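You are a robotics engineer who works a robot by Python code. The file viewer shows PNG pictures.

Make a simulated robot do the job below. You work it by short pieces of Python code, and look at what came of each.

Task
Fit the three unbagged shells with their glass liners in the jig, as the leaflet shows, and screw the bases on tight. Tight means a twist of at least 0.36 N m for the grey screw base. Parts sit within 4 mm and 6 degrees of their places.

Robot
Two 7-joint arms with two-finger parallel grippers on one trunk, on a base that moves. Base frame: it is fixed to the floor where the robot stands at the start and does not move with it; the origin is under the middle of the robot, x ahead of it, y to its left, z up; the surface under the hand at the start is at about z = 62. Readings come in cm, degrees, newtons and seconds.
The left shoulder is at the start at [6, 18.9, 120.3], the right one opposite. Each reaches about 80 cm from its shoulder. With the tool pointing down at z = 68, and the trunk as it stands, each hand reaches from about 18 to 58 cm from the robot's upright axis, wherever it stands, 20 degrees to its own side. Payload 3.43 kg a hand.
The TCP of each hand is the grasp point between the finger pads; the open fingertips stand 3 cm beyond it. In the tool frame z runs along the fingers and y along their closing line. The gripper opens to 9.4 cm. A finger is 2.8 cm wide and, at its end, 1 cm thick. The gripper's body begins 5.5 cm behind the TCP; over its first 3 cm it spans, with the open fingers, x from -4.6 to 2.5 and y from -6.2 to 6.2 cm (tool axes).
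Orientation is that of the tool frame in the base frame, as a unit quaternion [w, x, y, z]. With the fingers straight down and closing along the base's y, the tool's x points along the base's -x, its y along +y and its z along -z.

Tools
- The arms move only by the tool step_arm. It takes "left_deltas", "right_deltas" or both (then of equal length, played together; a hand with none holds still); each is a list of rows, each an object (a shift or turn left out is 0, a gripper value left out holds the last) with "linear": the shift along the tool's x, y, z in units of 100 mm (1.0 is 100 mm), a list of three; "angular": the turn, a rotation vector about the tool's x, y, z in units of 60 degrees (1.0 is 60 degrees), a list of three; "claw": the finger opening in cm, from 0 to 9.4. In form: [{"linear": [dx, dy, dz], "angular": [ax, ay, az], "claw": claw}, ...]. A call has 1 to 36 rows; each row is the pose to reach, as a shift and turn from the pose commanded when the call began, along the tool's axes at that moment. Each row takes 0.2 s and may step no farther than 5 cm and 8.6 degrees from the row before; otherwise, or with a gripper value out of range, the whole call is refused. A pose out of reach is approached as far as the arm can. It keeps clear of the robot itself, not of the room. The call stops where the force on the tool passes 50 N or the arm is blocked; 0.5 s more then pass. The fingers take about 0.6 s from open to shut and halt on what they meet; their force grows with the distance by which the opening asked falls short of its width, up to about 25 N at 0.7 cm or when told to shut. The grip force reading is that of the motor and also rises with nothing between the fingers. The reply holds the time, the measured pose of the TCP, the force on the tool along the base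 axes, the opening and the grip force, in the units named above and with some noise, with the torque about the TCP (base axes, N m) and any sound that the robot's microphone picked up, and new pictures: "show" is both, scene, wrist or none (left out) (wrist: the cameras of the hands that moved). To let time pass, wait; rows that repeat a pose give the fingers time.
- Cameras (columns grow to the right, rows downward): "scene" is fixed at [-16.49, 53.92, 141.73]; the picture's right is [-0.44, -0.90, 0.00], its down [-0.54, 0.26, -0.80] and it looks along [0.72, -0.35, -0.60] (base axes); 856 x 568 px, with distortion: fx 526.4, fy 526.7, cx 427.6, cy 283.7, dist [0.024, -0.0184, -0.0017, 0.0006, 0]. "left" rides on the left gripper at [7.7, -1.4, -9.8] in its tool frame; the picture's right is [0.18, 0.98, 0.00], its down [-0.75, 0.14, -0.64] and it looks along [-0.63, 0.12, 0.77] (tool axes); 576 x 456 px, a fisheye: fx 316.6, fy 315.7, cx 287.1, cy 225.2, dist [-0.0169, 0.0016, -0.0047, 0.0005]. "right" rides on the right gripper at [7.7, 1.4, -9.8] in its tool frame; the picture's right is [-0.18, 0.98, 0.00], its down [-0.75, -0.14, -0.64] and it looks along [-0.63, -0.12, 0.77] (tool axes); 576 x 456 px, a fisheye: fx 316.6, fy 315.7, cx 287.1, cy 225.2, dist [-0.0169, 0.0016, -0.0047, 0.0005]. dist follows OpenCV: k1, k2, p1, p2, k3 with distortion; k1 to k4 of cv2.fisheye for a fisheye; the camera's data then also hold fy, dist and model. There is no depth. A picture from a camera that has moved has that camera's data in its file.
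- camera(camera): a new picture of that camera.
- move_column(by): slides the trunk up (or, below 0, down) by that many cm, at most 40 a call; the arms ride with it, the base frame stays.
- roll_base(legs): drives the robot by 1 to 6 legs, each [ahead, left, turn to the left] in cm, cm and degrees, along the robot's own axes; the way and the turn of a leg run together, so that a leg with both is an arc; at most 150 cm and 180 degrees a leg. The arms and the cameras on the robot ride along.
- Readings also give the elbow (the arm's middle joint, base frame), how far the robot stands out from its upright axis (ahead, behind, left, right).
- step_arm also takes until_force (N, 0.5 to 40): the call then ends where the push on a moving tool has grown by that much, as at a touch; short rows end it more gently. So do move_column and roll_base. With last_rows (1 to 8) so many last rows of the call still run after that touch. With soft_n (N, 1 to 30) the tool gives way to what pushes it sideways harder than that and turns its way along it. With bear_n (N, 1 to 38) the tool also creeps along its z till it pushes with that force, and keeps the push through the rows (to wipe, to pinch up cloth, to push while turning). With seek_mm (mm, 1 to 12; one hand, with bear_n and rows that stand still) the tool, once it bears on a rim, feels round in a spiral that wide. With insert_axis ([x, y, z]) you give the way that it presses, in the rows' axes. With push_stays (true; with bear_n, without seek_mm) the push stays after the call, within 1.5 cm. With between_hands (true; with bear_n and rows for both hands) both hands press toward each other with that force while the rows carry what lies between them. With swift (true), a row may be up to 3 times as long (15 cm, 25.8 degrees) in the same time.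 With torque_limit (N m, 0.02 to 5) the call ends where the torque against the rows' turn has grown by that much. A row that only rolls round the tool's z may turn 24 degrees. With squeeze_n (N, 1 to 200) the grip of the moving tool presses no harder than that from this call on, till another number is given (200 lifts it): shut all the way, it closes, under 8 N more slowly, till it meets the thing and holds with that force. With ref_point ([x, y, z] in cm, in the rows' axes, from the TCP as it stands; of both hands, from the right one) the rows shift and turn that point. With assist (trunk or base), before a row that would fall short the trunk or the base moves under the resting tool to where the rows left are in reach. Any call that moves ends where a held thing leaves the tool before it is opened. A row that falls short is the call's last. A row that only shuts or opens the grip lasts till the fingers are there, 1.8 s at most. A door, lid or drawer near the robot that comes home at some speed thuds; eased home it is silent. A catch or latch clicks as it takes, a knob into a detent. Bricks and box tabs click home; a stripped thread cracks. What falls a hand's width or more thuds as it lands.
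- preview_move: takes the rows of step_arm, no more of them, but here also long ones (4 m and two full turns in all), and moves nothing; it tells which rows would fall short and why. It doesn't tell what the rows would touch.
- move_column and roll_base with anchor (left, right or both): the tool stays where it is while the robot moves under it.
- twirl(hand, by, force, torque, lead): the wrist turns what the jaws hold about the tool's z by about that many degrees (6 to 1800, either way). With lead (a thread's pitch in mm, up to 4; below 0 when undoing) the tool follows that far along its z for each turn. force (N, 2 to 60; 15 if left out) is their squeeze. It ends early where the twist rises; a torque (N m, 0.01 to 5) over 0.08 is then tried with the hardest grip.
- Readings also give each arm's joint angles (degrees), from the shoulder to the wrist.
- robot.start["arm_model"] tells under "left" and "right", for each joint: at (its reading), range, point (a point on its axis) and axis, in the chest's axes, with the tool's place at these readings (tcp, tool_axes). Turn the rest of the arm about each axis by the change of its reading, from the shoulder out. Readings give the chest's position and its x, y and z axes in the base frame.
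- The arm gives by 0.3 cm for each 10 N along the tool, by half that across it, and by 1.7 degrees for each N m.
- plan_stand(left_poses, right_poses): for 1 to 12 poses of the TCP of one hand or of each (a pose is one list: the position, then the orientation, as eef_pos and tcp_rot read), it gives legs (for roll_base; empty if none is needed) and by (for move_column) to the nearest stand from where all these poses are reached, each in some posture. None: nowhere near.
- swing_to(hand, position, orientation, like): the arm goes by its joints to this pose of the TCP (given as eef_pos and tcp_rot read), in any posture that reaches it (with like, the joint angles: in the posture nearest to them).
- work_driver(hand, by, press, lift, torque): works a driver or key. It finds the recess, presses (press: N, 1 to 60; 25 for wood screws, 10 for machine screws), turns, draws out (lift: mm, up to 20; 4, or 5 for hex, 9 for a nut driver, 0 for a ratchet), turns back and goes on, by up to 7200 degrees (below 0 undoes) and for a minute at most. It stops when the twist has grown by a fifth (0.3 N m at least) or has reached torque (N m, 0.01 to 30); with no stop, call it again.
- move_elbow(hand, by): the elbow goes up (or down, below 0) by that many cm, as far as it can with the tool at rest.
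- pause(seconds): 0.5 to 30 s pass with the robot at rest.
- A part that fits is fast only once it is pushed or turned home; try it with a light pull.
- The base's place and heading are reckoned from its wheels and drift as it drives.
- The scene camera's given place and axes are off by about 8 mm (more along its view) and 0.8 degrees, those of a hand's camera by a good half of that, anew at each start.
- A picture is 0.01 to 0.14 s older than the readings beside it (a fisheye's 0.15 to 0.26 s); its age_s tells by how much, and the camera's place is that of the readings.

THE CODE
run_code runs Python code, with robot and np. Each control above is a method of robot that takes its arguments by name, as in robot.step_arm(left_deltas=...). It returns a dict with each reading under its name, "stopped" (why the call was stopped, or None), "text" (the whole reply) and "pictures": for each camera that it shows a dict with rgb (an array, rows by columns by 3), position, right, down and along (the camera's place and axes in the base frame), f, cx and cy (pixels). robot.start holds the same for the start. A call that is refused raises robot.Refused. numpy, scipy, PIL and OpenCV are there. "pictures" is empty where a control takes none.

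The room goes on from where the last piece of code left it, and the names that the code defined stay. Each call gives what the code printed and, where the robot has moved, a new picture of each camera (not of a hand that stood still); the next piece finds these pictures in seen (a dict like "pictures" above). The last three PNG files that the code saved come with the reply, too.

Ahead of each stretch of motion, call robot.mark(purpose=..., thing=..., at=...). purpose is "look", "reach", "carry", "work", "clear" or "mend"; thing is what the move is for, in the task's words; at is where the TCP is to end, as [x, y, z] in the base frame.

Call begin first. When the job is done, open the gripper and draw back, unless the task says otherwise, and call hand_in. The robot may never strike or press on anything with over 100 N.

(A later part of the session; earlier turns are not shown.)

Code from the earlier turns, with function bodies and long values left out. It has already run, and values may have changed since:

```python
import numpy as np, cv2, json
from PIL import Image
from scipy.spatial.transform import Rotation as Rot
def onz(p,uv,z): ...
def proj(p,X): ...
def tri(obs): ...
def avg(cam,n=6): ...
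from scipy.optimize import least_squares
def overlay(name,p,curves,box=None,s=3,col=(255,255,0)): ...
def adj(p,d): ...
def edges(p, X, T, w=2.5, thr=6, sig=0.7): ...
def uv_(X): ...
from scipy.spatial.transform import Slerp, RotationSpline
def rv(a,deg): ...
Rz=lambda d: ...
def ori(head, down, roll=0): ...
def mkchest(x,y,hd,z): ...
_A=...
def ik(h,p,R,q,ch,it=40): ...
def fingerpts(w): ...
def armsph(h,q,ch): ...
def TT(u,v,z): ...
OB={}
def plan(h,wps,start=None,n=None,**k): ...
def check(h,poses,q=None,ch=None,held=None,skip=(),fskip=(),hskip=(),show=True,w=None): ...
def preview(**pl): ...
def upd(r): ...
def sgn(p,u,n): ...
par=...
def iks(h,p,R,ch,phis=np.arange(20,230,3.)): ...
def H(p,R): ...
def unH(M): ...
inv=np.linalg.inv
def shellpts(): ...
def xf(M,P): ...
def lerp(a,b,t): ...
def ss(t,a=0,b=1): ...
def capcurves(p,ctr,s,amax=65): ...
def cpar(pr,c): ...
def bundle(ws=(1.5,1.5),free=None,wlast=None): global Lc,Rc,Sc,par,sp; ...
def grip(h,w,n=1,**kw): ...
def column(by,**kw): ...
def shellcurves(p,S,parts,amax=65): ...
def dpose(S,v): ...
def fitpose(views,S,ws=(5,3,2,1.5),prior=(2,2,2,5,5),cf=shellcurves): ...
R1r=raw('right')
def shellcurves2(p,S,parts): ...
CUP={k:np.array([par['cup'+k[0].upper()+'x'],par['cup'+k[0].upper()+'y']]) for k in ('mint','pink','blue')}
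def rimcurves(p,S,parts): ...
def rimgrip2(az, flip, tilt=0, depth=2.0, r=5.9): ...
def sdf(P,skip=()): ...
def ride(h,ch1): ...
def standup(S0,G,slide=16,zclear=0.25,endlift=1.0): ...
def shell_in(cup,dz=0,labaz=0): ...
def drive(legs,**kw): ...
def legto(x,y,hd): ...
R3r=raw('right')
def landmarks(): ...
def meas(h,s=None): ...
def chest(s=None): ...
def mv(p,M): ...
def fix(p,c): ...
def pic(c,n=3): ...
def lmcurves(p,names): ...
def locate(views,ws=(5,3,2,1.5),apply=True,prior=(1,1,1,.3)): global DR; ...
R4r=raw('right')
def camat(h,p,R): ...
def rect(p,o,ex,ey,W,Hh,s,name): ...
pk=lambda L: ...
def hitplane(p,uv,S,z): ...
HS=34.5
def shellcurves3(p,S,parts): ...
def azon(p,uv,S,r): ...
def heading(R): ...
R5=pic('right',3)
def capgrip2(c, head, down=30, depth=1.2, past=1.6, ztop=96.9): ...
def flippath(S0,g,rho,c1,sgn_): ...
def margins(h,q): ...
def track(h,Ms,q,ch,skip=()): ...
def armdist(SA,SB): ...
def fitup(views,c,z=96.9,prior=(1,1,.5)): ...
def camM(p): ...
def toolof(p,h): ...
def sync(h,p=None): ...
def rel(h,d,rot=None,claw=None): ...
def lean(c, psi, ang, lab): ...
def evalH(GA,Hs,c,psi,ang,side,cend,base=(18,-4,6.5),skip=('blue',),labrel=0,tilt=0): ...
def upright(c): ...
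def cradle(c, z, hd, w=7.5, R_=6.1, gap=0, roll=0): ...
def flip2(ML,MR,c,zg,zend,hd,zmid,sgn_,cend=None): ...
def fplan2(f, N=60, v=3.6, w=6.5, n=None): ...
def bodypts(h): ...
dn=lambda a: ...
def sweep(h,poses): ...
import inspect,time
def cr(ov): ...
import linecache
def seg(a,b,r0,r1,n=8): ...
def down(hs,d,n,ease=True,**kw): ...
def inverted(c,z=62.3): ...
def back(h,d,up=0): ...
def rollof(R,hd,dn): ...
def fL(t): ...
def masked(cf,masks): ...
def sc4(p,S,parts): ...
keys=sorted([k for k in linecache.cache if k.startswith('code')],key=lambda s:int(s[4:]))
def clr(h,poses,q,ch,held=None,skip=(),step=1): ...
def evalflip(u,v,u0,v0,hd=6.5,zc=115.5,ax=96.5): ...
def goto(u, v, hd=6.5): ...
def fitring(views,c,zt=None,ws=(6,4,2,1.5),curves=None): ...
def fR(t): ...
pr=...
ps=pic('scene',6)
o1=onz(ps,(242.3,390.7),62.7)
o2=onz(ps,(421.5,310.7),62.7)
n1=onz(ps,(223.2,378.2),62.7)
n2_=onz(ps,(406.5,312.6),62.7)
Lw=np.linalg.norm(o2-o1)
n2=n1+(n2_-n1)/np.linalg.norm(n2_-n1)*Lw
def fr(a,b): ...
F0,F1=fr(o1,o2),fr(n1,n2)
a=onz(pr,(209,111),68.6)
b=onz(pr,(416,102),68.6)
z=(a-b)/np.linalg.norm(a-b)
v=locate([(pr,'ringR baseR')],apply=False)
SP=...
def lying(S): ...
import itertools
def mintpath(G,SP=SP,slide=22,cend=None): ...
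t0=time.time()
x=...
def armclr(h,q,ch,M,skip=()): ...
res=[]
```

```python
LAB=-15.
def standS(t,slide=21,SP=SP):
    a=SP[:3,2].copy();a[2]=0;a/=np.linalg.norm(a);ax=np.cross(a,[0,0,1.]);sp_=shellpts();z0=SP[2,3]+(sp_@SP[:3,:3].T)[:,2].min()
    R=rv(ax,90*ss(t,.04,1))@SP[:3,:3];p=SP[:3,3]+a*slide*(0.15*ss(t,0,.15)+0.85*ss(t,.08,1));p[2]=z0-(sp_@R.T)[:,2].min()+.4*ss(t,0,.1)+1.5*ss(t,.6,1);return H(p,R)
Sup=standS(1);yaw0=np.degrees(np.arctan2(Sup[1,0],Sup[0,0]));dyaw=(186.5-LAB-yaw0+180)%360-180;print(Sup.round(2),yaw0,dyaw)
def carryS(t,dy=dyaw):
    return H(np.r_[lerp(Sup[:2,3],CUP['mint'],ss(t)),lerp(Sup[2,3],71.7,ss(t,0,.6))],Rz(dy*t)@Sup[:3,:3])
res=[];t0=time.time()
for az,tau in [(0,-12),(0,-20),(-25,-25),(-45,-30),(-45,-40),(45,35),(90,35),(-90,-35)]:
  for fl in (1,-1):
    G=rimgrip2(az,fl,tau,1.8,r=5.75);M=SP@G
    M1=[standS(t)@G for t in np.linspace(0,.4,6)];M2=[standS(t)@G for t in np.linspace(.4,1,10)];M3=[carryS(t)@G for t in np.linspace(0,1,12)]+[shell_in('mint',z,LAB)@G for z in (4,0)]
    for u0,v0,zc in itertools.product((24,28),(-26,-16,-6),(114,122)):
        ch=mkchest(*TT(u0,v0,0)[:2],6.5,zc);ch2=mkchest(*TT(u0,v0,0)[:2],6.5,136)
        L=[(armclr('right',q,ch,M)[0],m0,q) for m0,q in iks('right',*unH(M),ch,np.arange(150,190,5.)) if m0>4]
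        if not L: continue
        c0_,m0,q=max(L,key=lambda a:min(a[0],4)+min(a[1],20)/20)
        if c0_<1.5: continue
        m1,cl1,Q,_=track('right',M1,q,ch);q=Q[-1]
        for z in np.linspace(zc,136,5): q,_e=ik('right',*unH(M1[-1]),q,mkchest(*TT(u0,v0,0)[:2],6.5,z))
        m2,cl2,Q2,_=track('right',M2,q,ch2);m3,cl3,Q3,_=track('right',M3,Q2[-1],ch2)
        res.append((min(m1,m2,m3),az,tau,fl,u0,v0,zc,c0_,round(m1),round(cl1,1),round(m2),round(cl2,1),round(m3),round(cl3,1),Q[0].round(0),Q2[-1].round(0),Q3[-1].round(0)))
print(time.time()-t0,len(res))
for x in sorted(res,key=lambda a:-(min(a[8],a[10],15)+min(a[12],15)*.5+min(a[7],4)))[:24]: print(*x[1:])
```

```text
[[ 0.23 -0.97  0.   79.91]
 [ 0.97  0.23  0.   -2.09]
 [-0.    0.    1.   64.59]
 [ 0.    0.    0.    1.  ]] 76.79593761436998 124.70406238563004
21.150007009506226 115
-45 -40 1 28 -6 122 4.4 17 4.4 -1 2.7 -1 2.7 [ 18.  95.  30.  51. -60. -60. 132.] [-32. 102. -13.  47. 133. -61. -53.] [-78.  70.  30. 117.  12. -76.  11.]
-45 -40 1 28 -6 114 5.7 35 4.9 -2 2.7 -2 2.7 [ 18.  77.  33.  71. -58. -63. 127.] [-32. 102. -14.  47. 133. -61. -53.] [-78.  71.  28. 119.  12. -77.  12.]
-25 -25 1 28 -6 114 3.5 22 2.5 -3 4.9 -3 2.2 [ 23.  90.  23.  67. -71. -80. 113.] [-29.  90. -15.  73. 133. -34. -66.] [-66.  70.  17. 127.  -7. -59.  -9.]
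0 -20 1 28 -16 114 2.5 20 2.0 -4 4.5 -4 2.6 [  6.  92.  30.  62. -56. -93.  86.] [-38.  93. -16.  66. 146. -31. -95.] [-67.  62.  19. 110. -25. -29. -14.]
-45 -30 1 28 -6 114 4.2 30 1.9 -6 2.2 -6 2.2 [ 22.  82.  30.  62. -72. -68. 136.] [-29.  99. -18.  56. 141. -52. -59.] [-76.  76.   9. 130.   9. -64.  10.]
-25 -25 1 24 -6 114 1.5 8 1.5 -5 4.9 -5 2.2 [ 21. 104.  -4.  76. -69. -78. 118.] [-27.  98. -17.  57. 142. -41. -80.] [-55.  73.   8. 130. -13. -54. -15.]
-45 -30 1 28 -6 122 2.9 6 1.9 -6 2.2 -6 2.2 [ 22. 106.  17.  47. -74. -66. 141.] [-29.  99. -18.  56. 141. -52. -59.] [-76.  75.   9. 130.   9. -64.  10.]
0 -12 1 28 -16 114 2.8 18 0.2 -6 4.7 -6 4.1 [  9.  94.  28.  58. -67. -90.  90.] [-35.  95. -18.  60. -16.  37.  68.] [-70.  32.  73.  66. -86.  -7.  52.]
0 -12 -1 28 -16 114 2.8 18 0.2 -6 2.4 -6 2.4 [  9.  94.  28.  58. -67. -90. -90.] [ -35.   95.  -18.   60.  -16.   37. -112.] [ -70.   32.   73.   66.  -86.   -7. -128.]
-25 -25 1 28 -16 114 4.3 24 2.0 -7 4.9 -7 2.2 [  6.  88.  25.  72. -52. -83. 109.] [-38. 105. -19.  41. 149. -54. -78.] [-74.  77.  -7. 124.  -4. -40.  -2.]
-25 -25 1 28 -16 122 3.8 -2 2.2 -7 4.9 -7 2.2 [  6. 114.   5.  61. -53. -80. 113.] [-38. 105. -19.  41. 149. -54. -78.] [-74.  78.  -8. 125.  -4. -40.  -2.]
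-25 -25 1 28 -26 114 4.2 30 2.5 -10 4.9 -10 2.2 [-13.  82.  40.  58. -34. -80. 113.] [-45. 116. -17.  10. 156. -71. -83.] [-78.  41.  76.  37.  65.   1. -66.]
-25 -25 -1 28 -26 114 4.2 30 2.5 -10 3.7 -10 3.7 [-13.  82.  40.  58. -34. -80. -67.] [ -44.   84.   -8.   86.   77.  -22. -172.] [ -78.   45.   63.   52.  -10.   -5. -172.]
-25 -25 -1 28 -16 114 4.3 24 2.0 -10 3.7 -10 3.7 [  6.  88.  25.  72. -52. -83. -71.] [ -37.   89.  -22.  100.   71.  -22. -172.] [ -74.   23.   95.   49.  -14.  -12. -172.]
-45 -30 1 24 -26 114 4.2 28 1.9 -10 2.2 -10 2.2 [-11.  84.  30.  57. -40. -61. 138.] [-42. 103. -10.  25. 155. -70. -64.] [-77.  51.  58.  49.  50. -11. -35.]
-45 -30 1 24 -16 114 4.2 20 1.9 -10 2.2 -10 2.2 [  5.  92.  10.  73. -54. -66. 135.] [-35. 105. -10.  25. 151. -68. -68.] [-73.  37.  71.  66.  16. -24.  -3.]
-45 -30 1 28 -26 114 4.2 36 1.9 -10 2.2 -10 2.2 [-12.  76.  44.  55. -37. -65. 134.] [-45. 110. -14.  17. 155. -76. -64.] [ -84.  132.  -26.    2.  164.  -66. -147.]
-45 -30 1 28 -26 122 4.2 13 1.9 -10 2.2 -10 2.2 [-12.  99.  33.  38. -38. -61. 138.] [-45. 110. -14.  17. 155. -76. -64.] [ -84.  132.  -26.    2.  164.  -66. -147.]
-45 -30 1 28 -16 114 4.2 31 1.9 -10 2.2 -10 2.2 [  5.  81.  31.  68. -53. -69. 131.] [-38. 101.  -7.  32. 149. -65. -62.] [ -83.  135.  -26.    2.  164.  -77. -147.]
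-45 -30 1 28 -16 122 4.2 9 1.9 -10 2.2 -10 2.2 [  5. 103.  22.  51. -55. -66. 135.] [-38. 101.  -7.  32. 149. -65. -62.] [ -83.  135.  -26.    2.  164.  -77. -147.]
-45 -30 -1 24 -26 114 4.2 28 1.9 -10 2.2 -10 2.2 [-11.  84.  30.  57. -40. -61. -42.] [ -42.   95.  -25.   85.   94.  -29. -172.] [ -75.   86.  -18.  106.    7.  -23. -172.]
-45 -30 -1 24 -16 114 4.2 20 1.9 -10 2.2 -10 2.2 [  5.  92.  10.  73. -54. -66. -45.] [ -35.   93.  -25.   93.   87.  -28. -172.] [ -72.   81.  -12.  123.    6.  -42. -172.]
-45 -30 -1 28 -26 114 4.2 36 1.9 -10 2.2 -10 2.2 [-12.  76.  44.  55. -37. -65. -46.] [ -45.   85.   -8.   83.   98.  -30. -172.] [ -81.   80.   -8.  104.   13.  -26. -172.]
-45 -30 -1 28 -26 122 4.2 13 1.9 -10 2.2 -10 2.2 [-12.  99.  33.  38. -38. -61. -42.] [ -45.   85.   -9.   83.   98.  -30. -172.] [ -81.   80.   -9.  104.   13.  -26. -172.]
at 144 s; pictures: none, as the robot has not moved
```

```python
def margins(h,q):
    rg=_A[h][5].copy();rg[1,1]=114;rg[2,0]=-22;return min((q-rg[:,0]).min(),(rg[:,1]-q).min())
def mkstand(cend,yaw=0):
    a=SP[:3,2].copy();a[2]=0;a/=np.linalg.norm(a);ax=np.cross(a,[0,0,1.]);sp_=shellpts();z0=SP[2,3]+(sp_@SP[:3,:3].T)[:,2].min()
    P0=SP[:2,3];P1=P0+a[:2]*15;P2=np.array(cend,float)
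    def f(t):
        R=Rz(yaw*ss(t,.45,1))@rv(ax,90*ss(t,.04,1))@SP[:3,:3];s=0.13*ss(t,0,.15)+0.87*ss(t,.08,1);p=np.r_[(1-s)**2*P0+2*s*(1-s)*P1+s*s*P2,0]
        p[2]=z0-(sp_@R.T)[:,2].min()+.4*ss(t,0,.1)+1.2*ss(t,.6,1);return H(p,R)
    return f
res=[];t0=time.time()
for az,tau in [(0,-20),(-25,-25),(-45,-30),(-45,-38),(-70,-32),(-90,-35)]:
  for fl in (1,-1):
    G=rimgrip2(az,fl,tau,1.8,r=5.75);M=SP@G
    for cend,yw in [((78,0),0),((71,2.5),30)]:
      f=mkstand(cend,yw);M1=[f(t)@G for t in np.linspace(0,1,16)];Su=H([0,0,7.5],np.eye(3))@f(1)
      M3=[H(np.r_[lerp(Su[:2,3],CUP['mint'],ss(t)),Su[2,3]],Rz((dyaw-yw)*t)@Su[:3,:3])@G for t in np.linspace(0,1,12)]+[shell_in('mint',z,LAB)@G for z in (4,0)]
      for u0,v0,zc in itertools.product((24,27),(-14,-6,0),(116,122)):
        ch=mkchest(*TT(u0,v0,0)[:2],6.5,zc);ch2=mkchest(*TT(u0,v0,0)[:2],6.5,zc+7.5)
        L=[(armclr('right',q,ch,M)[0],m0,q) for m0,q in iks('right',*unH(M),ch,np.arange(150,190,5.)) if m0>4]
        if not L: continue
        c0_,m0,q=max(L,key=lambda a:min(a[0],4)+min(a[1],20)/20)
        if c0_<2: continue
        m1,cl1,Q,_=track('right',M1,q,ch,skip=('table',))
        m3,cl3,Q3,_=track('right',M3,Q[-1],ch2)
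        res.append((az,tau,fl,cend,u0,v0,zc,c0_,round(m1),round(cl1,1),round(m3),round(cl3,1),Q[0].round(0),Q[8].round(0),Q[-1].round(0),Q3[-1].round(0)))
print(time.time()-t0,len(res))
for x in sorted(res,key=lambda a:-(min(a[8],15)+min(a[10],15)*.6+min(a[7],4)+min(a[9],4)))[:20]: print(*x)
```

```text
11.1038076877594 86
-25 -25 1 (71, 2.5) 27 -14 116 3.7 18 2.0 0 2.2 [  9.  91.  29.  60. -56. -80. 113.] [ -8.  28.  31. 108. -37. -27.  99.] [-48.  45.  11.  83. -39.  37.  94.] [-71. -14.  95.  75. -77.  -4.  69.]
-25 -25 -1 (71, 2.5) 27 -14 116 3.7 18 2.0 0 4.6 [  9.  91.  29.  60. -56. -80. -67.] [ -8.  28.  31. 108. -37. -27. -81.] [-48.  45.  10.  83. -39.  37. -86.] [ -71.  -14.   95.   75.  -77.   -4. -111.]
-45 -38 1 (71, 2.5) 27 -14 122 4.5 8 3.8 8 4.0 [  5.  95.  31.  49. -48. -61. 132.] [-15.  33.  43.  89.  11. -14.  76.] [-52.  73. -14.  84. 127. -50. -54.] [-79.  61.  11. 127.  14. -55.   7.]
-45 -38 1 (71, 2.5) 27 -6 122 4.4 11 3.8 0 4.0 [ 18. 103.  13.  59. -62. -62. 133.] [ -2.  42.  25. 104. -11. -20.  85.] [-45.  64. -11. 101. 112. -41. -41.] [-74.  59.  24. 133.   9. -72.   9.]
-45 -38 1 (71, 2.5) 27 0 116 4.5 9 3.8 0 4.0 [ 27.  93.   9.  73. -71. -62. 134.] [  8.  36.  16. 113. -34. -15. 100.] [-39.  52. -13. 116. 107. -38. -42.] [-66.  18.  63. 127.   4. -66.   3.]
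-45 -38 1 (71, 2.5) 24 -6 116 4.4 7 3.8 0 4.0 [ 17. 100.  -5.  80. -61. -62. 133.] [ -1.  50.  -6. 119. -19. -12.  94.] [-43.  60. -15.  99. 121. -44. -56.] [-65.  37.  32. 134.   4. -61.   2.]
-45 -38 1 (71, 2.5) 24 -14 116 4.5 4 3.8 4 4.0 [  5.  86.  23.  66. -48. -61. 132.] [-13.  34.  26.  97.  21.  -6.  65.] [-49.  70. -18.  80. 131. -55. -65.] [-73.  52.   4. 136.  10. -49.   3.]
-45 -38 1 (71, 2.5) 27 -14 116 6.1 5 3.8 2 4.0 [  5.  82.  31.  67. -46. -64. 128.] [-15.  28.  32. 101.  16. -10.  71.] [-52.  66. -17.  87. 130. -53. -59.] [-79.  51.   5. 137.  15. -50.   6.]
-45 -38 1 (71, 2.5) 24 -14 122 2.9 5 2.9 5 4.0 [  5. 101.  21.  49. -50. -57. 137.] [-13.  39.  35.  87.  12. -11.  74.] [-49.  77. -17.  77. 129. -51. -60.] [-73.  63.   7. 128.  10. -55.   5.]
-45 -38 1 (71, 2.5) 27 0 122 2.8 7 2.8 0 4.0 [ 27. 107.   7.  56. -74. -61. 139.] [  8.  43.  23. 105. -25. -20.  90.] [-39.  58.  -7. 110.  99. -37. -31.] [-66.  53.  43. 129.   4. -83.   5.]
-45 -30 1 (71, 2.5) 27 -14 122 4.2 4 1.5 5 4.9 [  8. 110.   4.  61. -58. -67. 135.] [-10.  51.   9. 110. -22. -20. 104.] [-49.  72. -17.  85. 136. -46. -63.] [-78.  61.   4. 128.  13. -42.   6.]
-45 -38 1 (78, 0) 27 -6 122 4.4 4 3.7 0 4.0 [ 18. 103.  13.  59. -62. -62. 133.] [ -0.  43.  24. 101. -11. -18.  86.] [-34.  81. -18.  70. 137. -62. -55.] [-74.  59.  24. 132.   9. -72.   9.]
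-45 -38 1 (78, 0) 27 0 122 2.8 6 2.8 0 4.0 [ 27. 107.   7.  56. -74. -61. 139.] [  9.  44.  22. 102. -26. -18.  93.] [-28.  74. -16.  82. 131. -54. -52.] [-66.  54.  42. 129.   4. -83.   5.]
-45 -30 -1 (71, 2.5) 27 -6 116 4.2 6 1.5 0 4.9 [ 21.  94.  13.  68. -71. -68. -44.] [  3.  37.  14. 112. -55. -16. -56.] [-42.  56. -16. 105. -50.  39. -62.] [ -73.  -13.   86.  100. -164.   23.   -4.]
-45 -38 -1 (71, 2.5) 27 -6 116 4.4 3 3.8 0 4.0 [ 19.  80.  36.  58. -62. -62. -47.] [ -2.  17.  49.  91. -30.  -7. -75.] [-45.  21.  63.  49. -50.  52. -66.] [ -74.  -17.   94.   99. -164.   34.   -2.]
-45 -38 1 (78, 0) 27 -14 122 4.5 3 3.7 0 4.0 [  5.  95.  31.  49. -48. -61. 132.] [-13.  34.  43.  86.  14. -12.  73.] [-40.  98. -19.  32. 143. -82. -65.] [-79.  71.  -8. 137.  14. -57.   8.]
-45 -38 1 (71, 2.5) 24 0 116 2.8 11 2.8 -10 4.0 [ 25. 102.  -7.  75. -72. -61. 139.] [  8.  50.  -7. 118. -41. -12. 107.] [-37.  21.  56.  62. -58.  44. 116.] [ -67.  -18.   92.  108. -164.   40.  172.]
-45 -38 -1 (71, 2.5) 24 0 116 2.8 11 2.8 -10 4.0 [ 25. 102.  -7.  75. -72. -61. -41.] [  8.  50.  -7. 118. -41. -12. -73.] [-37.  21.  56.  62. -58.  44. -64.] [ -68.  -18.   93.  109. -164.   41.   -6.]
-45 -30 1 (71, 2.5) 27 -14 116 4.2 5 1.5 0 4.9 [  8.  84.  35.  56. -58. -67. 135.] [-10.  27.  34.  98. -46. -10. 128.] [-49.  64. -16.  86. -40.  50. 112.] [ -78.   11.   64.   95. -155.   21.  172.]
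-45 -30 -1 (71, 2.5) 27 -14 116 4.2 5 1.5 0 4.9 [  8.  84.  35.  56. -58. -67. -45.] [-10.  27.  34.  98. -46. -10. -52.] [-49.  64. -17.  87. -40.  50. -68.] [ -78.   39.   21.  124. -164.   33.    2.]
at 144 s; pictures: none, as the robot has not moved
```

```python
def mkstand2(cend,lab=LAB):
    a=SP[:3,2].copy();a[2]=0;a/=np.linalg.norm(a);sp_=shellpts();z0=SP[2,3]+(sp_@SP[:3,:3].T)[:,2].min()
    P0=SP[:2,3].copy();P1=P0+a[:2]*13;P2=np.array(cend,float);sl=Slerp([0,1],Rot.from_matrix([SP[:3,:3],shell_in('mint',0,lab)[:3,:3]]))
    def f(t):
        R=sl(ss(t,.06,1)).as_matrix();s=0.17*ss(t,0,.15)+0.83*ss(t,.1,.85);p=np.r_[(1-s)**2*P0+2*s*(1-s)*P1+s*s*P2,0]
        p[2]=z0-(sp_@R.T)[:,2].min()+.4*ss(t,0,.1)+1.2*ss(t,.6,1);return H(p,R)
    return f
f=mkstand2((68.5,3.5))
for t in np.linspace(0,1,11):
    S=f(t);d=sdf(xf(S,shellpts()),('table',));k=min(d,key=lambda k:d[k].min());print(round(t,1),S[:3,3].round(1),xf(S,[[0,0,HS]])[0].round(1),round(np.degrees(np.arcsin(min(1,S[2,2])))),k,d[k].min().round(1))
res=[];t0=time.time()
for az,tau in [(-25,-28),(-45,-30),(-45,-36),(-65,-32),(-90,-33)]:
  for fl in (1,-1):
      G=rimgrip2(az,fl,tau,1.8,r=5.75);M=SP@G
      M1=[f(t)@G for t in np.linspace(0,1,20)];Su=H([0,0,7.5],np.eye(3))@f(1)
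      M3=[H(np.r_[lerp(Su[:2,3],CUP['mint'],ss(t)),Su[2,3]],Su[:3,:3])@G for t in np.linspace(0,1,8)]+[shell_in('mint',z,LAB)@G for z in (4,0)]
      for u0,v0,zc in itertools.product((21,24,27),(-20,-14,-6),(116,122)):
        ch=mkchest(*TT(u0,v0,0)[:2],6.5,zc);ch2=mkchest(*TT(u0,v0,0)[:2],6.5,zc+7.5)
        L=[(armclr('right',q,ch,M)[0],m0,q) for m0,q in iks('right',*unH(M),ch,np.arange(150,190,5.)) if m0>4]
        if not L: continue
        c0_,m0,q=max(L,key=lambda a:min(a[0],4)+min(a[1],20)/20)
        if c0_<2: continue
        m1,cl1,Q,_=track('right',M1,q,ch,skip=('table',))
        m3,cl3,Q3,_=track('right',M3,Q[-1],ch2)
        res.append((az,tau,fl,u0,v0,zc,c0_,round(m1),round(cl1,1),round(m3),round(cl3,1),round(max(q[5] for q in Q+Q3)),Q[0].round(0),Q[10].round(0),Q[-1].round(0),Q3[-1].round(0)))
print(time.time()-t0,len(res))
for x in sorted(res,key=lambda a:-(min(a[7],15)+min(a[9],15)*.6+min(a[6],4)+2*min(a[8],4)))[:16]: print(*x)
```

```text
0.0 [84.7 18.4 68.9] [ 76.8 -15.2  68.9] 0 baseM 0.9
0.1 [83.8 15.3 69.2] [ 76.2 -18.3  69.4] 0 baseM 1.0
0.2 [83.  13.5 68.7] [ 78.4 -20.6  70.7] 3 baseM 2.8
0.3 [81.8 11.4 67.7] [ 82.4 -22.6  73.6] 10 wallB 4.1
0.4 [79.8  8.9 67.4] [ 86.  -22.9  79.4] 20 wallB 3.3
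0.5 [77.   6.6 66.9] [ 87.2 -20.1  86.3] 34 wallB 1.9
0.6 [73.7  4.9 66.1] [ 84.9 -14.5  92.3] 49 wallB 3.6
0.7 [70.7  4.  65.3] [79.7 -7.7 96.4] 65 baseM 3.4
0.8 [68.8  3.5 64.7] [73.9 -1.8 98.4] 78 baseM 2.9
0.9 [68.5  3.5 64.4] [70.   2.1 98.8] 87 baseM 2.8
1.0 [68.5  3.5 64.3] [68.5  3.5 98.8] 90 baseM 2.8
5.006629467010498 77
-65 -32 -1 27 -14 116 3.3 25 -1.2 21 6.0 22 [  9.  83.  40.  42. -73. -56. -12.] [   4.   45.   41.   55. -111.  -44.  -34.] [ -48.   11.   51.   88. -116.    4.  -58.] [ -83.   11.   70.   83. -110.   22.  -30.]
-65 -32 -1 27 -20 116 3.2 27 -1.3 33 6.0 22 [ -0.  87.  26.  56. -60. -56. -19.] [  -3.   53.   23.   71. -101.  -39.  -39.] [ -54.   32.   22.   96. -100.    7.  -68.] [ -84.   31.   44.   87. -105.   22.  -35.]
-45 -36 1 21 -20 116 3.2 17 -1.4 27 4.2 -8 [ -4.  97.   5.  68. -43. -58. 136.] [ -0.  71.  -2.  77. -89. -47. 113.] [-41.  39.  12.  99. -64. -12.  48.] [-71.  20.  60.  83.  18. -20.  -9.]
-45 -36 1 21 -14 116 2.9 17 -1.3 29 4.2 -18 [  5.  97.   4.  69. -52. -59. 138.] [  7.  72.  -3.  77. -95. -51. 114.] [-34.  35.  14. 108. -57. -18.  35.] [-66.  27.  44. 108.   6. -35.  -0.]
-45 -30 -1 24 -20 116 3.6 26 -2.3 15 4.9 8 [ -2.  88.  30.  52. -50. -63. -41.] [  0.  57.  25.  63. -98. -50. -60.] [ -45.   29.   28.   90. -114.   -8.  -78.] [ -75.    8.   80.   64. -104.    8.  -63.]
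-45 -30 1 24 -20 116 3.6 26 -2.3 14 4.9 8 [ -2.  88.  30.  52. -50. -63. 139.] [  0.  57.  25.  63. -98. -50. 120.] [ -45.   29.   28.   90. -114.   -8.  102.] [ -75.    8.   81.   64. -104.    8.  117.]
-45 -30 1 27 -20 116 4.2 31 -2.3 13 4.9 10 [ -2.  83.  38.  54. -48. -66. 135.] [  0.  49.  34.  66. -94. -49. 114.] [ -48.   22.   36.   90. -105.   -6.   95.] [-80.   6.  82.  65. -98.  10. 116.]
-45 -30 -1 27 -20 116 4.2 31 -2.3 13 4.9 10 [ -2.  83.  38.  54. -48. -66. -45.] [  0.  49.  34.  66. -94. -49. -66.] [ -48.   22.   36.   90. -105.   -6.  -85.] [-80.   6.  82.  65. -99.  10. -64.]
-25 -28 1 27 -14 116 4.7 17 -3.7 15 1.6 -10 [  8.  97.  12.  75. -52. -82. 108.] [  11.   67.    4.   84. -100.  -64.   89.] [-35.  31.  12. 116. -93. -19.  52.] [-70.   3.  72.  95. -15. -18.   6.]
-65 -32 1 27 -20 116 3.2 11 -1.3 27 6.0 22 [ -0.  87.  26.  56. -60. -56. 161.] [  -3.   53.   23.   71. -101.  -39.  141.] [ -54.   32.   22.   96. -100.    7.  112.] [ -84.   31.   44.   87. -105.   22.  145.]
-45 -36 1 24 -20 122 3.2 10 -1.3 16 4.2 -8 [ -4. 104.  16.  51. -42. -58. 136.] [ -0.  69.  17.  68. -82. -47. 103.] [-44.  29.  47.  79. -44. -13.  31.] [-76.  23.  79.  62.  27. -21. -12.]
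-45 -36 1 24 -14 122 2.9 10 -1.3 17 4.2 -19 [  5. 104.  15.  51. -53. -59. 138.] [  7.  69.  16.  68. -90. -51. 104.] [-37.  23.  50.  87. -43. -19.  23.] [-72.  18.  78.  78.  14. -31.  -2.]
-25 -28 1 27 -20 116 4.7 18 -3.7 12 1.6 -4 [ -3.  96.  16.  74. -41. -82. 109.] [  4.  65.   8.  84. -93. -60.  88.] [ -43.   36.    9.  108. -103.  -17.   70.] [-74.   2.  83.  70. -43.  -4.  38.]
-25 -28 -1 27 -20 116 4.7 18 -3.7 12 4.2 -4 [ -3.  96.  16.  74. -41. -82. -71.] [  4.  65.   8.  84. -93. -60. -92.] [ -43.   36.    9.  108. -103.  -17. -110.] [ -74.    2.   83.   70.  -43.   -4. -142.]
-45 -36 1 24 -14 116 4.6 25 -1.3 1 4.2 -8 [  5.  89.  18.  67. -50. -62. 133.] [  7.  61.  13.  77. -91. -51. 107.] [-37.  18.  40.  97. -57. -16.  37.] [-72.  -3.  86.  80.  21. -21.  -9.]
-25 -28 1 24 -20 116 3.3 12 -3.7 16 1.6 -9 [ -3. 102.   3.  75. -41. -79. 112.] [  3.  75.  -6.  82. -95. -61.  94.] [ -40.   46.   -6.  110. -112.  -19.   77.] [-69.  25.  46.  96. -19. -16.   9.]
at 144 s; pictures: none, as the robot has not moved
```

```python
def mkstand3(cend,lag,lab=LAB,yw=25,t1=.9):
    a=SP[:3,2].copy();a[2]=0;a/=np.linalg.norm(a);ax=np.cross(a,[0,0,1.]);sp_=shellpts();z0=SP[2,3]+(sp_@SP[:3,:3].T)[:,2].min()
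    P0=SP[:2,3].copy();P1=P0+a[:2]*13;P2=np.array(cend,float);e0=np.degrees(np.arcsin(SP[2,2]))
    def f(t):
        R=Rz(yw*ss(t,.3,.9))@rv(ax,(90-e0)*ss(t,.02,t1))@SP[:3,:3]@Rz((dyaw-yw)*ss(t,lag,1));s=0.12*ss(t,0,.15)+0.88*ss(t,.1,.95);p=np.r_[(1-s)**2*P0+2*s*(1-s)*P1+s*s*P2,0]
        p[2]=z0-(sp_@R.T)[:,2].min()+.4*ss(t,0,.1)+1.2*ss(t,.6,1);return H(p,R)
    return f
res=[];t0=time.time()
for lag,yw in itertools.product((.1,.25,.4),(0,25)):
  f=mkstand3((68.5,3.5),lag,yw=yw);Ss=[f(t) for t in np.linspace(0,1,22)]
  hc=min(min(d.min() for d in sdf(xf(S,shellpts()),('table',)).values()) for S in Ss[2:])
  for az,tau,fl in [(-45,-30,1),(-45,-36,1),(-30,-33,1),(-60,-35,1),(-60,-35,-1)]:
      G=rimgrip2(az,fl,tau,1.8,r=5.75);M=SP@G
      M1=[S@G for S in Ss];Su=H([0,0,7.5],np.eye(3))@f(1)
      M3=[H(np.r_[lerp(Su[:2,3],CUP['mint'],ss(t)),Su[2,3]],Su[:3,:3])@G for t in np.linspace(0,1,8)]+[shell_in('mint',z,LAB)@G for z in (4,0)]
      for u0,v0,zc in itertools.product((21,24),(-18,-12),(116,121)):
        ch=mkchest(*TT(u0,v0,0)[:2],6.5,zc);ch2=mkchest(*TT(u0,v0,0)[:2],6.5,zc+7.5)
        L=[(armclr('right',q,ch,M)[0],m0,q) for m0,q in iks('right',*unH(M),ch,np.arange(150,190,5.)) if m0>4]
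        if not L: continue
        c0_,m0,q=max(L,key=lambda a:min(a[0],4)+min(a[1],20)/20)
        if c0_<2: continue
        m1,cl1,Q,_=track('right',M1,q,ch,skip=('table',))
        m3,cl3,Q3,_=track('right',M3,Q[-1],ch2)
        res.append((az,tau,fl,u0,v0,zc,c0_,round(m1),round(cl1,1),round(m3),round(cl3,1),round(max(q[5] for q in Q+Q3)),'lag',lag,yw,round(hc,1),Q[0].round(0),Q[11].round(0),Q[-1].round(0),Q3[-1].round(0)))
print(time.time()-t0,len(res))
for x in sorted(res,key=lambda a:-(min(a[7],15)+min(a[9],15)*.6+min(a[6],4)+2*min(a[8],4)+min(-a[11],15)*.3))[:14]: print(*x)
```

```text
11.0677330493927 138
-30 -33 1 24 -18 116 3.4 20 1.6 21 1.5 -15 lag 0.25 25 0.9 [ -1.  94.  15.  71. -39. -74. 116.] [-23.  40.  14. 110.  -9. -31.  56.] [-38.  43.  -1. 114. -82. -20.  48.] [-69.  38.  25. 117.  -6. -32.   0.]
-30 -33 1 24 -18 116 3.4 20 1.3 22 1.5 -17 lag 0.1 25 0.9 [ -1.  94.  15.  71. -39. -74. 116.] [-21.  40.  17. 113. -19. -44.  48.] [-38.  42.   0. 114. -82. -20.  49.] [-69.  35.  29. 114.  -6. -32.   0.]
-45 -36 1 24 -12 116 4.5 23 0.7 20 4.2 -19 lag 0.1 25 0.9 [  9.  91.  15.  69. -54. -62. 133.] [-15.  34.  24. 111. -15. -37.  54.] [-35.  30.  17. 115. -45. -21.  22.] [-71.  29.  40. 117.  10. -42.   2.]
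-45 -36 1 24 -12 116 4.5 23 0.7 19 4.2 -18 lag 0.25 25 0.9 [  9.  91.  15.  69. -54. -62. 133.] [-17.  34.  22. 105.  -4. -23.  59.] [-35.  30.  17. 115. -45. -21.  22.] [-71.  29.  40. 118.  10. -42.   2.]
-30 -33 1 24 -18 116 3.4 17 1.4 17 1.5 -12 lag 0.4 25 0.9 [ -1.  94.  15.  71. -39. -74. 116.] [-24.  42.  10. 104.   7. -14.  57.] [-38.  45.  -5. 116. -81. -20.  48.] [-69.  42.  17. 122.  -6. -34.  -0.]
-45 -36 1 24 -12 116 4.5 23 0.6 17 4.2 -19 lag 0.25 0 0.9 [  9.  91.  15.  69. -54. -62. 133.] [-21.  31.  24. 111.   8. -32.  51.] [-35.  31.  14. 117. -44. -21.  21.] [-71.  32.  36. 120.   9. -43.   2.]
-45 -36 1 24 -18 116 4.7 26 0.7 31 4.2 -13 lag 0.1 25 0.9 [ -1.  88.  20.  66. -44. -62. 133.] [-25.  34.  26. 104.  -3. -33.  51.] [-42.  35.  14. 108. -44. -15.  28.] [-75.  32.  36. 107.  16. -32.  -2.]
-60 -35 1 24 -18 116 4.2 17 1.1 23 5.4 -10 lag 0.1 0 0.9 [  1.  97.   4.  70. -57. -54. 155.] [-30.  40.  12. 114.  15. -33.  48.] [-47.  40.   6. 109.   7. -10.  -5.] [-79.  47.  12. 116.  38. -31.  -5.]
-60 -35 1 24 -18 116 4.2 17 1.1 22 5.4 -10 lag 0.1 25 0.9 [  1.  97.   4.  70. -57. -54. 155.] [-25.  42.   9. 108.   8. -20.  53.] [-47.  41.   4. 110.   7. -10.  -5.] [-79.  48.  11. 117.  38. -31.  -5.]
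-60 -35 1 24 -18 116 4.2 17 1.1 22 5.4 -10 lag 0.25 0 0.9 [  1.  97.   4.  70. -57. -54. 155.] [-30.  44.   4. 110.  43. -18.  37.] [-47.  42.   3. 111.   7. -10.  -5.] [-79.  48.   9. 117.  38. -31.  -5.]
-45 -36 1 24 -18 121 3.1 15 0.7 39 4.2 -16 lag 0.1 25 0.9 [ -1.  99.  23.  49. -46. -58. 137.] [-25.  36.  39.  92.  -3. -36.  51.] [-42.  35.  29.  96. -35. -18.  19.] [-75.  36.  48.  94.  15. -34.  -1.]
-45 -36 1 24 -18 116 4.7 26 0.7 29 4.2 -12 lag 0.25 25 0.9 [ -1.  88.  20.  66. -44. -62. 133.] [-26.  35.  22. 100.  13. -19.  50.] [-42.  36.  11. 109. -43. -15.  27.] [-75.  35.  33. 109.  16. -33.  -1.]
-45 -36 1 24 -18 121 3.1 15 0.7 40 4.2 -16 lag 0.25 25 0.9 [ -1.  99.  23.  49. -46. -58. 137.] [-26.  37.  35.  88.  11. -22.  52.] [-42.  36.  27.  98. -35. -19.  19.] [-75.  38.  45.  96.  15. -35.  -0.]
-45 -36 1 24 -18 116 4.7 26 0.6 28 4.2 -12 lag 0.25 0 0.9 [ -1.  88.  20.  66. -44. -62. 133.] [-31.  34.  24. 105.  23. -29.  44.] [-42.  37.  11. 110. -43. -15.  27.] [-75.  35.  32. 110.  16. -33.  -1.]
at 144 s; pictures: none, as the robot has not moved
```

```python
U0,V0,ZC=24,-16,118
ch=mkchest(*TT(U0,V0,0)[:2],6.5,ZC)
G=rimgrip2(-45,1,-35,1.8,r=5.75);M=SP@G;print(M.round(2))
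f=mkstand3((68.5,3.5),.15,yw=25)
P1=[(*unH(f(t)@G),0.9) for t in np.linspace(0,1,40)]
q0=ik('right',*unH(M),[3,92,18,62,-48,-60,134],ch)[0];print(q0.round(0))
held=xf(inv(G),shellpts())
for i in range(0,40,4): check('right',P1[i:i+4],q=q0 if i==0 else q,ch=ch,held=held,hskip=('table',),show=True);q=check('right',P1[i:i+4],q=q0 if i==0 else q,ch=ch,show=False)
```

```text
[[ -0.43   0.69   0.58  81.2 ]
 [  0.69  -0.16   0.7  -14.4 ]
 [  0.58   0.71  -0.41  72.97]
 [  0.     0.     0.     1.  ]]
[  3.  94.  18.  61. -49. -62. 135.]
right n 4 ikerr 0.02 qend [  5.  91.  20.  65. -50. -62. 133.] qmin [  3.  91.  18.  61. -50. -62. 133.] qmax [  5.  94.  20.  65. -49. -62. 135.] 
    [(('held', 'baseM'), (0.7, 3)), (('held', 'wallB'), (1.4, 0)), (('arm', 'blueJ'), (4.2, 0)), (('arm', 'lin3'), (4.4, 3)), (('held', 'leaflet'), (5.6, 3))]
right n 4 ikerr 0.00 qend [  5.  80.  23.  74. -48. -57. 127.] qmin [  5.  80.  21.  67. -50. -61. 127.] qmax [  6.  89.  23.  74. -48. -57. 132.] 
    [(('held', 'baseM'), (0.9, 0)), (('held', 'wallB'), (2.3, 0)), (('arm', 'lin3'), (3.9, 1)), (('held', 'leaflet'), (5.6, 0)), (('arm', 'blueJ'), (6.1, 0))]
right n 4 ikerr 0.00 qend [ -0.  63.  27.  88. -36. -51. 113.] qmin [ -0.  63.  24.  77. -46. -56. 113.] qmax [  4.  77.  27.  88. -36. -51. 125.] 
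    [(('held', 'baseM'), (2.5, 0)), (('held', 'wallB'), (3.0, 0)), (('arm', 'lin3'), (5.1, 0)), (('arm', 'blueJ'), (5.4, 3)), (('held', 'leaflet'), (6.0, 3))]
right n 4 ikerr 0.00 qend [ -9.  47.  29.  99. -21. -43.  92.] qmin [ -9.  47.  28.  92. -32. -50.  92.] qmax [ -2.  58.  29.  99. -21. -43. 108.] 
    [(('held', 'wallB'), (4.1, 0)), (('arm', 'blueJ'), (4.4, 1)), (('held', 'baseM'), (5.5, 0)), (('held', 'leaflet'), (5.5, 3)), (('body', 'pinkJ'), (8.3, 3))]
right n 4 ikerr 0.00 qend [-18.  37.  28. 102.  -9. -34.  65.] qmin [-18.  37.  28. 100. -18. -41.  65.] qmax [-11.  44.  29. 102.  -9. -34.  86.] 
    [(('held', 'leaflet'), (5.5, 1)), (('held', 'wallB'), (6.0, 0)), (('body', 'pinkJ'), (6.2, 3)), (('arm', 'blueJ'), (6.3, 0)), (('held', 'baseM'), (7.3, 3))]
right n 4 ikerr 0.00 qend [-27.  34.  26. 102.  -2. -27.  38.] qmin [-27.  34.  26. 102.  -6. -32.  38.] qmax [-21.  36.  27. 102.  -2. -27.  58.] 
    [(('body', 'pinkJ'), (4.3, 3)), (('held', 'leaflet'), (5.6, 0)), (('held', 'baseM'), (6.6, 3)), (('held', 'wallB'), (8.2, 0)), (('arm', 'pinkJ'), (9.8, 3))]
right n 4 ikerr 0.00 qend [-35.  34.  24. 102.  -4. -21.  19.] qmin [-35.  34.  24. 102.  -4. -26.  19.] qmax [-29.  34.  25. 102.  -2. -21.  33.] 
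    [(('body', 'pinkJ'), (3.0, 3)), (('held', 'baseM'), (4.9, 3)), (('held', 'leaflet'), (5.7, 0)), (('arm', 'pinkJ'), (8.8, 3)), (('held', 'wallB'), (10.5, 0))]
right n 4 ikerr 0.00 qend [-40.  34.  23. 102. -15. -16.  14.] qmin [-40.  34.  23. 102. -15. -20.  14.] qmax [-37.  34.  24. 102.  -6. -16.  17.] 
    [(('body', 'pinkJ'), (2.0, 3)), (('held', 'baseM'), (3.7, 3)), (('held', 'leaflet'), (5.9, 0)), (('arm', 'pinkJ'), (8.1, 3)), (('held', 'ringM'), (9.6, 3))]
right n 4 ikerr 0.00 qend [-41.  34.  20. 105. -33. -16.  19.] qmin [-41.  34.  20. 102. -33. -16.  14.] qmax [-41.  34.  23. 105. -19. -15.  19.] 
    [(('body', 'pinkJ'), (0.8, 3)), (('held', 'baseM'), (2.9, 3)), (('held', 'leaflet'), (6.1, 0)), (('arm', 'pinkJ'), (7.7, 3)), (('held', 'ringM'), (8.7, 3))]
right n 4 ikerr 0.01 qend [-40.  35.  18. 107. -41. -17.  23.] qmin [-41.  34.  18. 106. -41. -17.  21.] qmax [-40.  35.  19. 107. -36. -17.  23.] 
    [(('body', 'pinkJ'), (0.5, 3)), (('held', 'baseM'), (2.8, 3)), (('held', 'leaflet'), (6.5, 0)), (('arm', 'pinkJ'), (7.6, 1)), (('held', 'ringM'), (8.5, 1))]
at 144 s; pictures: none, as the robot has not moved
```

```python
sync('right',pr)
f=mkstand3((70.5,5.5),.15,yw=25)
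OB['mintL']=lying(SP)
ch0=chest();ch1=mkchest(*TT(U0,V0,0)[:2],6.5,ch0[0][2]);ch2=mkchest(*TT(U0,V0,0)[:2],6.5,ZC);print(ch0[0])
aS=SP[:3,2];Mpre=H(aS*6.3+[0,0,.5],np.eye(3))@SP@G
def unride(M,chA,chB): return H(*chA)@inv(H(*chB))@M
MR0=unride(H([1.5,0,6.5],np.eye(3))@Mpre,ch0,ch2)
ML1=H(TT(47,25,90),ori(-40,65));ML0=unride(ML1,ch0,ch2)
print(MR0[:3,3],ML0[:3,3])
AR=plan('right',[(*unH(MR0),3.4)],v=4,w=7.5);AL=plan('left',[(*unH(ML0),6.5)],n=len(AR))
qR=check('right',AR);qL=check('left',AL);print(armdist(sweep('left',AL),sweep('right',AR)));preview(left=AL,right=AR)
def ridecheck(h,q,M,chs,w=5):
    worst=(99,)
    for i,c in enumerate(chs):
        Mi=H(*c)@inv(H(*chs[0]))@M;S=armsph(h,q,c)
        for nm,P,r in (('arm',S[:,:3],S[:,3]),('body',xf(Mi,np.vstack([bodypts(h),fingerpts(w)])),0)):
            for k,d in sdf(P).items():
                x=float((d-r).min())
                if x<worst[0]: worst=(round(x,1),nm,k,i)
    return worst
chs=[(lerp(ch0[0],ch1[0],t),ch1[1]) for t in np.linspace(0,1,12)]+[(lerp(ch1[0],ch2[0],t),ch1[1]) for t in np.linspace(0,1,8)]
print(ridecheck('right',qR,MR0,chs),ridecheck('left',qL,ML0,chs))
P=plan('right',[(*unH(Mpre),3.4),(*unH(SP@G),3.4)],start=(*unH(H([1.5,0,6.5],np.eye(3))@Mpre),3.4));check('right',P,q=qR,ch=ch2,fskip=('mintL',))
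```

```text
[ 16.29055852  21.53318943 135.05      ]
[71.8200521  14.22874951 96.90218666] [ 34.38869099  64.88256837 106.9912    ]
right n 15 ikerr 0.01 qend [ 12.  93.  -8.  94. -57. -65. 130.] qmin [ 12.  67. -11.  94. -79. -65.  12.] qmax [ 17.  93.   2. 108. -11.  -9. 130.] 
    [(('arm', 'pinkJ'), (6.0, 14)), (('body', 'pinkJ'), (6.3, 1)), (('fing', 'pinkJ'), (8.1, 0)), (('fing', 'leaflet'), (8.1, 14)), (('body', 'blueJ'), (13.8, 0))]
left n 15 ikerr 0.02 qend [  68.   45.   11.  123. -118.  -26.    4.] qmin [  31.   45.    1.   68. -125.  -94.    4.] qmax [  68.  101.   11.  123. -118.  -26.   10.] 
    [(('body', 'tableL'), (13.4, 0)), (('arm', 'tableL'), (19.1, 0)), (('body', 'leaflet'), (21.2, 0)), (('fing', 'leaflet'), (21.9, 0)), (('fing', 'tableL'), (24.1, 0))]
23.767782555937508
every row is in reach
(-0.2, 'arm', 'lin3', 19) (20.9, 'body', 'baseL', 19)
right n 6 ikerr 0.02 qend [  3. 107. -10.  79. -48. -63. 132.] qmin [  3.  95. -10.  79. -57. -66. 129.] qmax [ 13. 107.  -8.  93. -48. -63. 132.] 
    [(('arm', 'lin3'), (-0.1, 0)), (('body', 'mintL'), (1.6, 5)), (('arm', 'lin2'), (3.2, 2)), (('arm', 'blueJ'), (5.1, 5)), (('arm', 'mintL'), (5.4, 5))]
at 144 s; pictures: scene
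```

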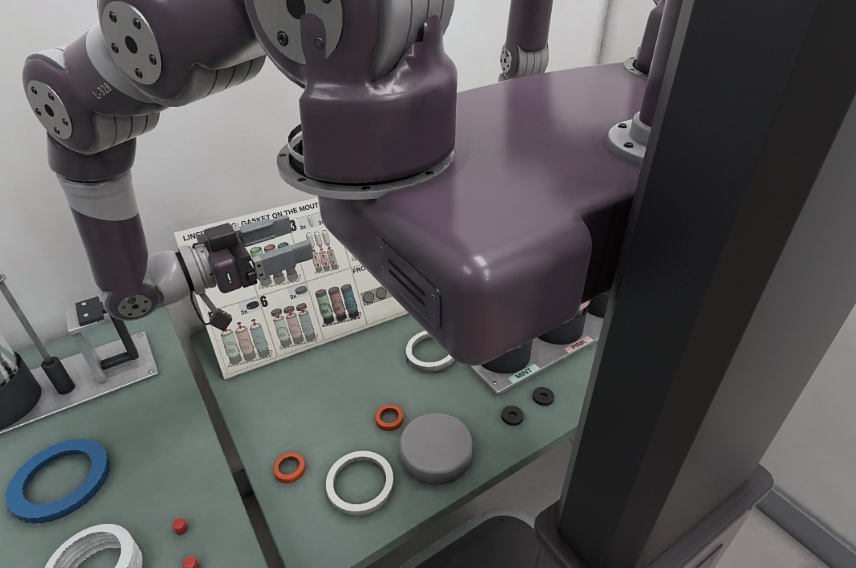

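```python
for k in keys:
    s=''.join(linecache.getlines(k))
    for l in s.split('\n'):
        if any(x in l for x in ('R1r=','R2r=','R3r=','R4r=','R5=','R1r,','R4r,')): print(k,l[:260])
ims=[globals()[n]['rgb'] for n in ('R1r','R2r','R3r','R4r','R5')]+[pr['rgb']]
Image.fromarray(np.vstack([np.hstack(ims[:3]),np.hstack(ims[3:])])).save('a.png')
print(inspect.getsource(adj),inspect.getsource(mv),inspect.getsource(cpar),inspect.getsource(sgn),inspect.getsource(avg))
```

```text
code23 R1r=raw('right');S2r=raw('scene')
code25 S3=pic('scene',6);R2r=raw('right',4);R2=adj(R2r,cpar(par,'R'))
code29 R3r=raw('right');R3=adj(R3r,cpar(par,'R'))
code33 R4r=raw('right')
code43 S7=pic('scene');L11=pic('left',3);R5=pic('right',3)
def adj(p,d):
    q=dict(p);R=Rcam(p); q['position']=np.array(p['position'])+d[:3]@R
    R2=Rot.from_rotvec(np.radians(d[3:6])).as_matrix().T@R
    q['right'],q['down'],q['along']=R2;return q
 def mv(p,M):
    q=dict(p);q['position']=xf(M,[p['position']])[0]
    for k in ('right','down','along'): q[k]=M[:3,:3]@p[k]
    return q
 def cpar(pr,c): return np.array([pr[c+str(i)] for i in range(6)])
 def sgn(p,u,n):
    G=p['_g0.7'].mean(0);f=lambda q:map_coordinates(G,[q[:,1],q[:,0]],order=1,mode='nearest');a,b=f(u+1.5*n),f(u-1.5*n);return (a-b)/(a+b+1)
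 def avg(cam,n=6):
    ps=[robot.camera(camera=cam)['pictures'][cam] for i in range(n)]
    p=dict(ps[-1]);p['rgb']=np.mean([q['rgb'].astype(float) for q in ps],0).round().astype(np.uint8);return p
at 144 s; pictures: a.png
```

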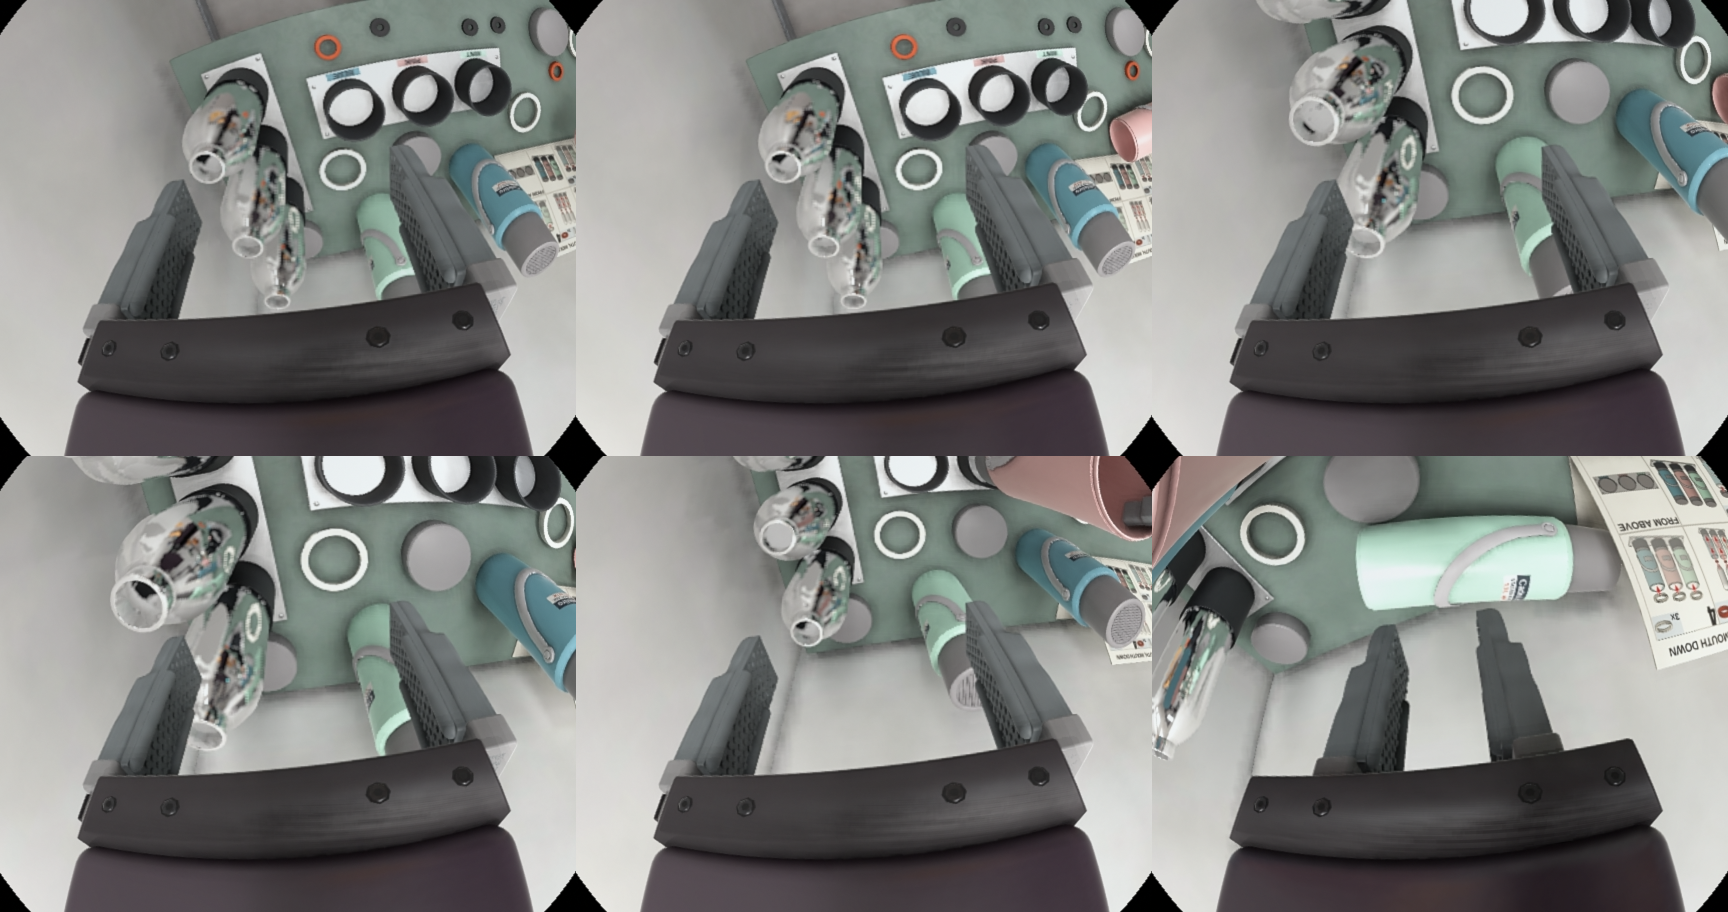

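```python
def reg(p,names):
    c0=np.r_[chest()[0][:2],0]
    def Mv(v): c=np.r_[p['position'][:2],0];return H(c+[v[0],v[1],v[3]],np.eye(3))@H(np.zeros(3),Rz(v[2]))@H(-c,np.eye(3))
    X,T=lmcurves(p,names);v=np.zeros(4)
    for w in (6,4,2,1.5):
        q=mv(p,Mv(v));u,n,ok=edges(q,X,T,w);sg_=sgn(q,u,n)
        def res(v):
            e=(((proj(mv(p,Mv(v)),X)-u)*n).sum(1)-par['eb']*sg_)[ok];return np.r_[v/np.array([1,1,1,.3])*2,np.sign(e)*np.sqrt(np.log1p((e/0.7)**2))]
        s=least_squares(res,v);v=s.x
    print('reg',v.round(2),'%.2f'%(2*s.cost/len(s.fun)));return mv(p,Mv(v))
V1=reg(adj(R1r,cpar(par,'R')),'ringR cupB cupP g3 p3');V3=reg(adj(R3r,cpar(par,'R')),'ringR baseM cupB');V4=reg(adj(R4r,cpar(par,'R')),'ringR baseM cupB');V5=reg(R5,'ringR baseM');V6=reg(pr,'ringR baseR')
for obs in ([(V3,(164,117)),(V4,(141,142)),(V5,(205,81)),(V1,(247,244))],[(V3,(214,241)),(V4,(207,280)),(V5,(230,174)),(V1,(278,301)),(V6,(12,291))]): print(tri(obs))
tiles=[]
for p,c in [(V1,(207,166)),(V1,(247,244)),(V1,(278,301)),(V3,(164,117)),(V3,(214,241)),(V4,(141,142)),(V5,(205,81)),(V5,(230,174))]:
    tiles.append(np.array(Image.fromarray(p['rgb']).crop((c[0]-45,c[1]-45,c[0]+45,c[1]+45)).resize((405,405),Image.BICUBIC)))
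Image.fromarray(np.vstack([np.hstack(tiles[:4]),np.hstack(tiles[4:])])).save('a.png')
```

```text
reg [-0.2   0.03 -0.06  0.13] 0.14
reg [-0.34  0.19  0.    0.  ] 0.21
reg [-0.41  0.01  0.03  0.01] 0.22
reg [-0.02 -0.13 -0.27  0.05] 0.17
reg [ 0.33 -0.38 -0.1   0.17] 0.13
(array([ 59.16037732, -44.74758066,  94.11497057]), [array([0.4, 0.3]), array([0.8, 1.5]), array([-2. , -0.8]), array([ 1.1, -0.4])])
(array([ 73.39008647, -43.39712231,  93.58546622]), [array([-0.4, -0.5]), array([-1.6, -3.6]), array([2.4, 3.4]), array([-0.4, -1.7]), array([-0.5,  2.3])])
at 144 s; pictures: a.png
```

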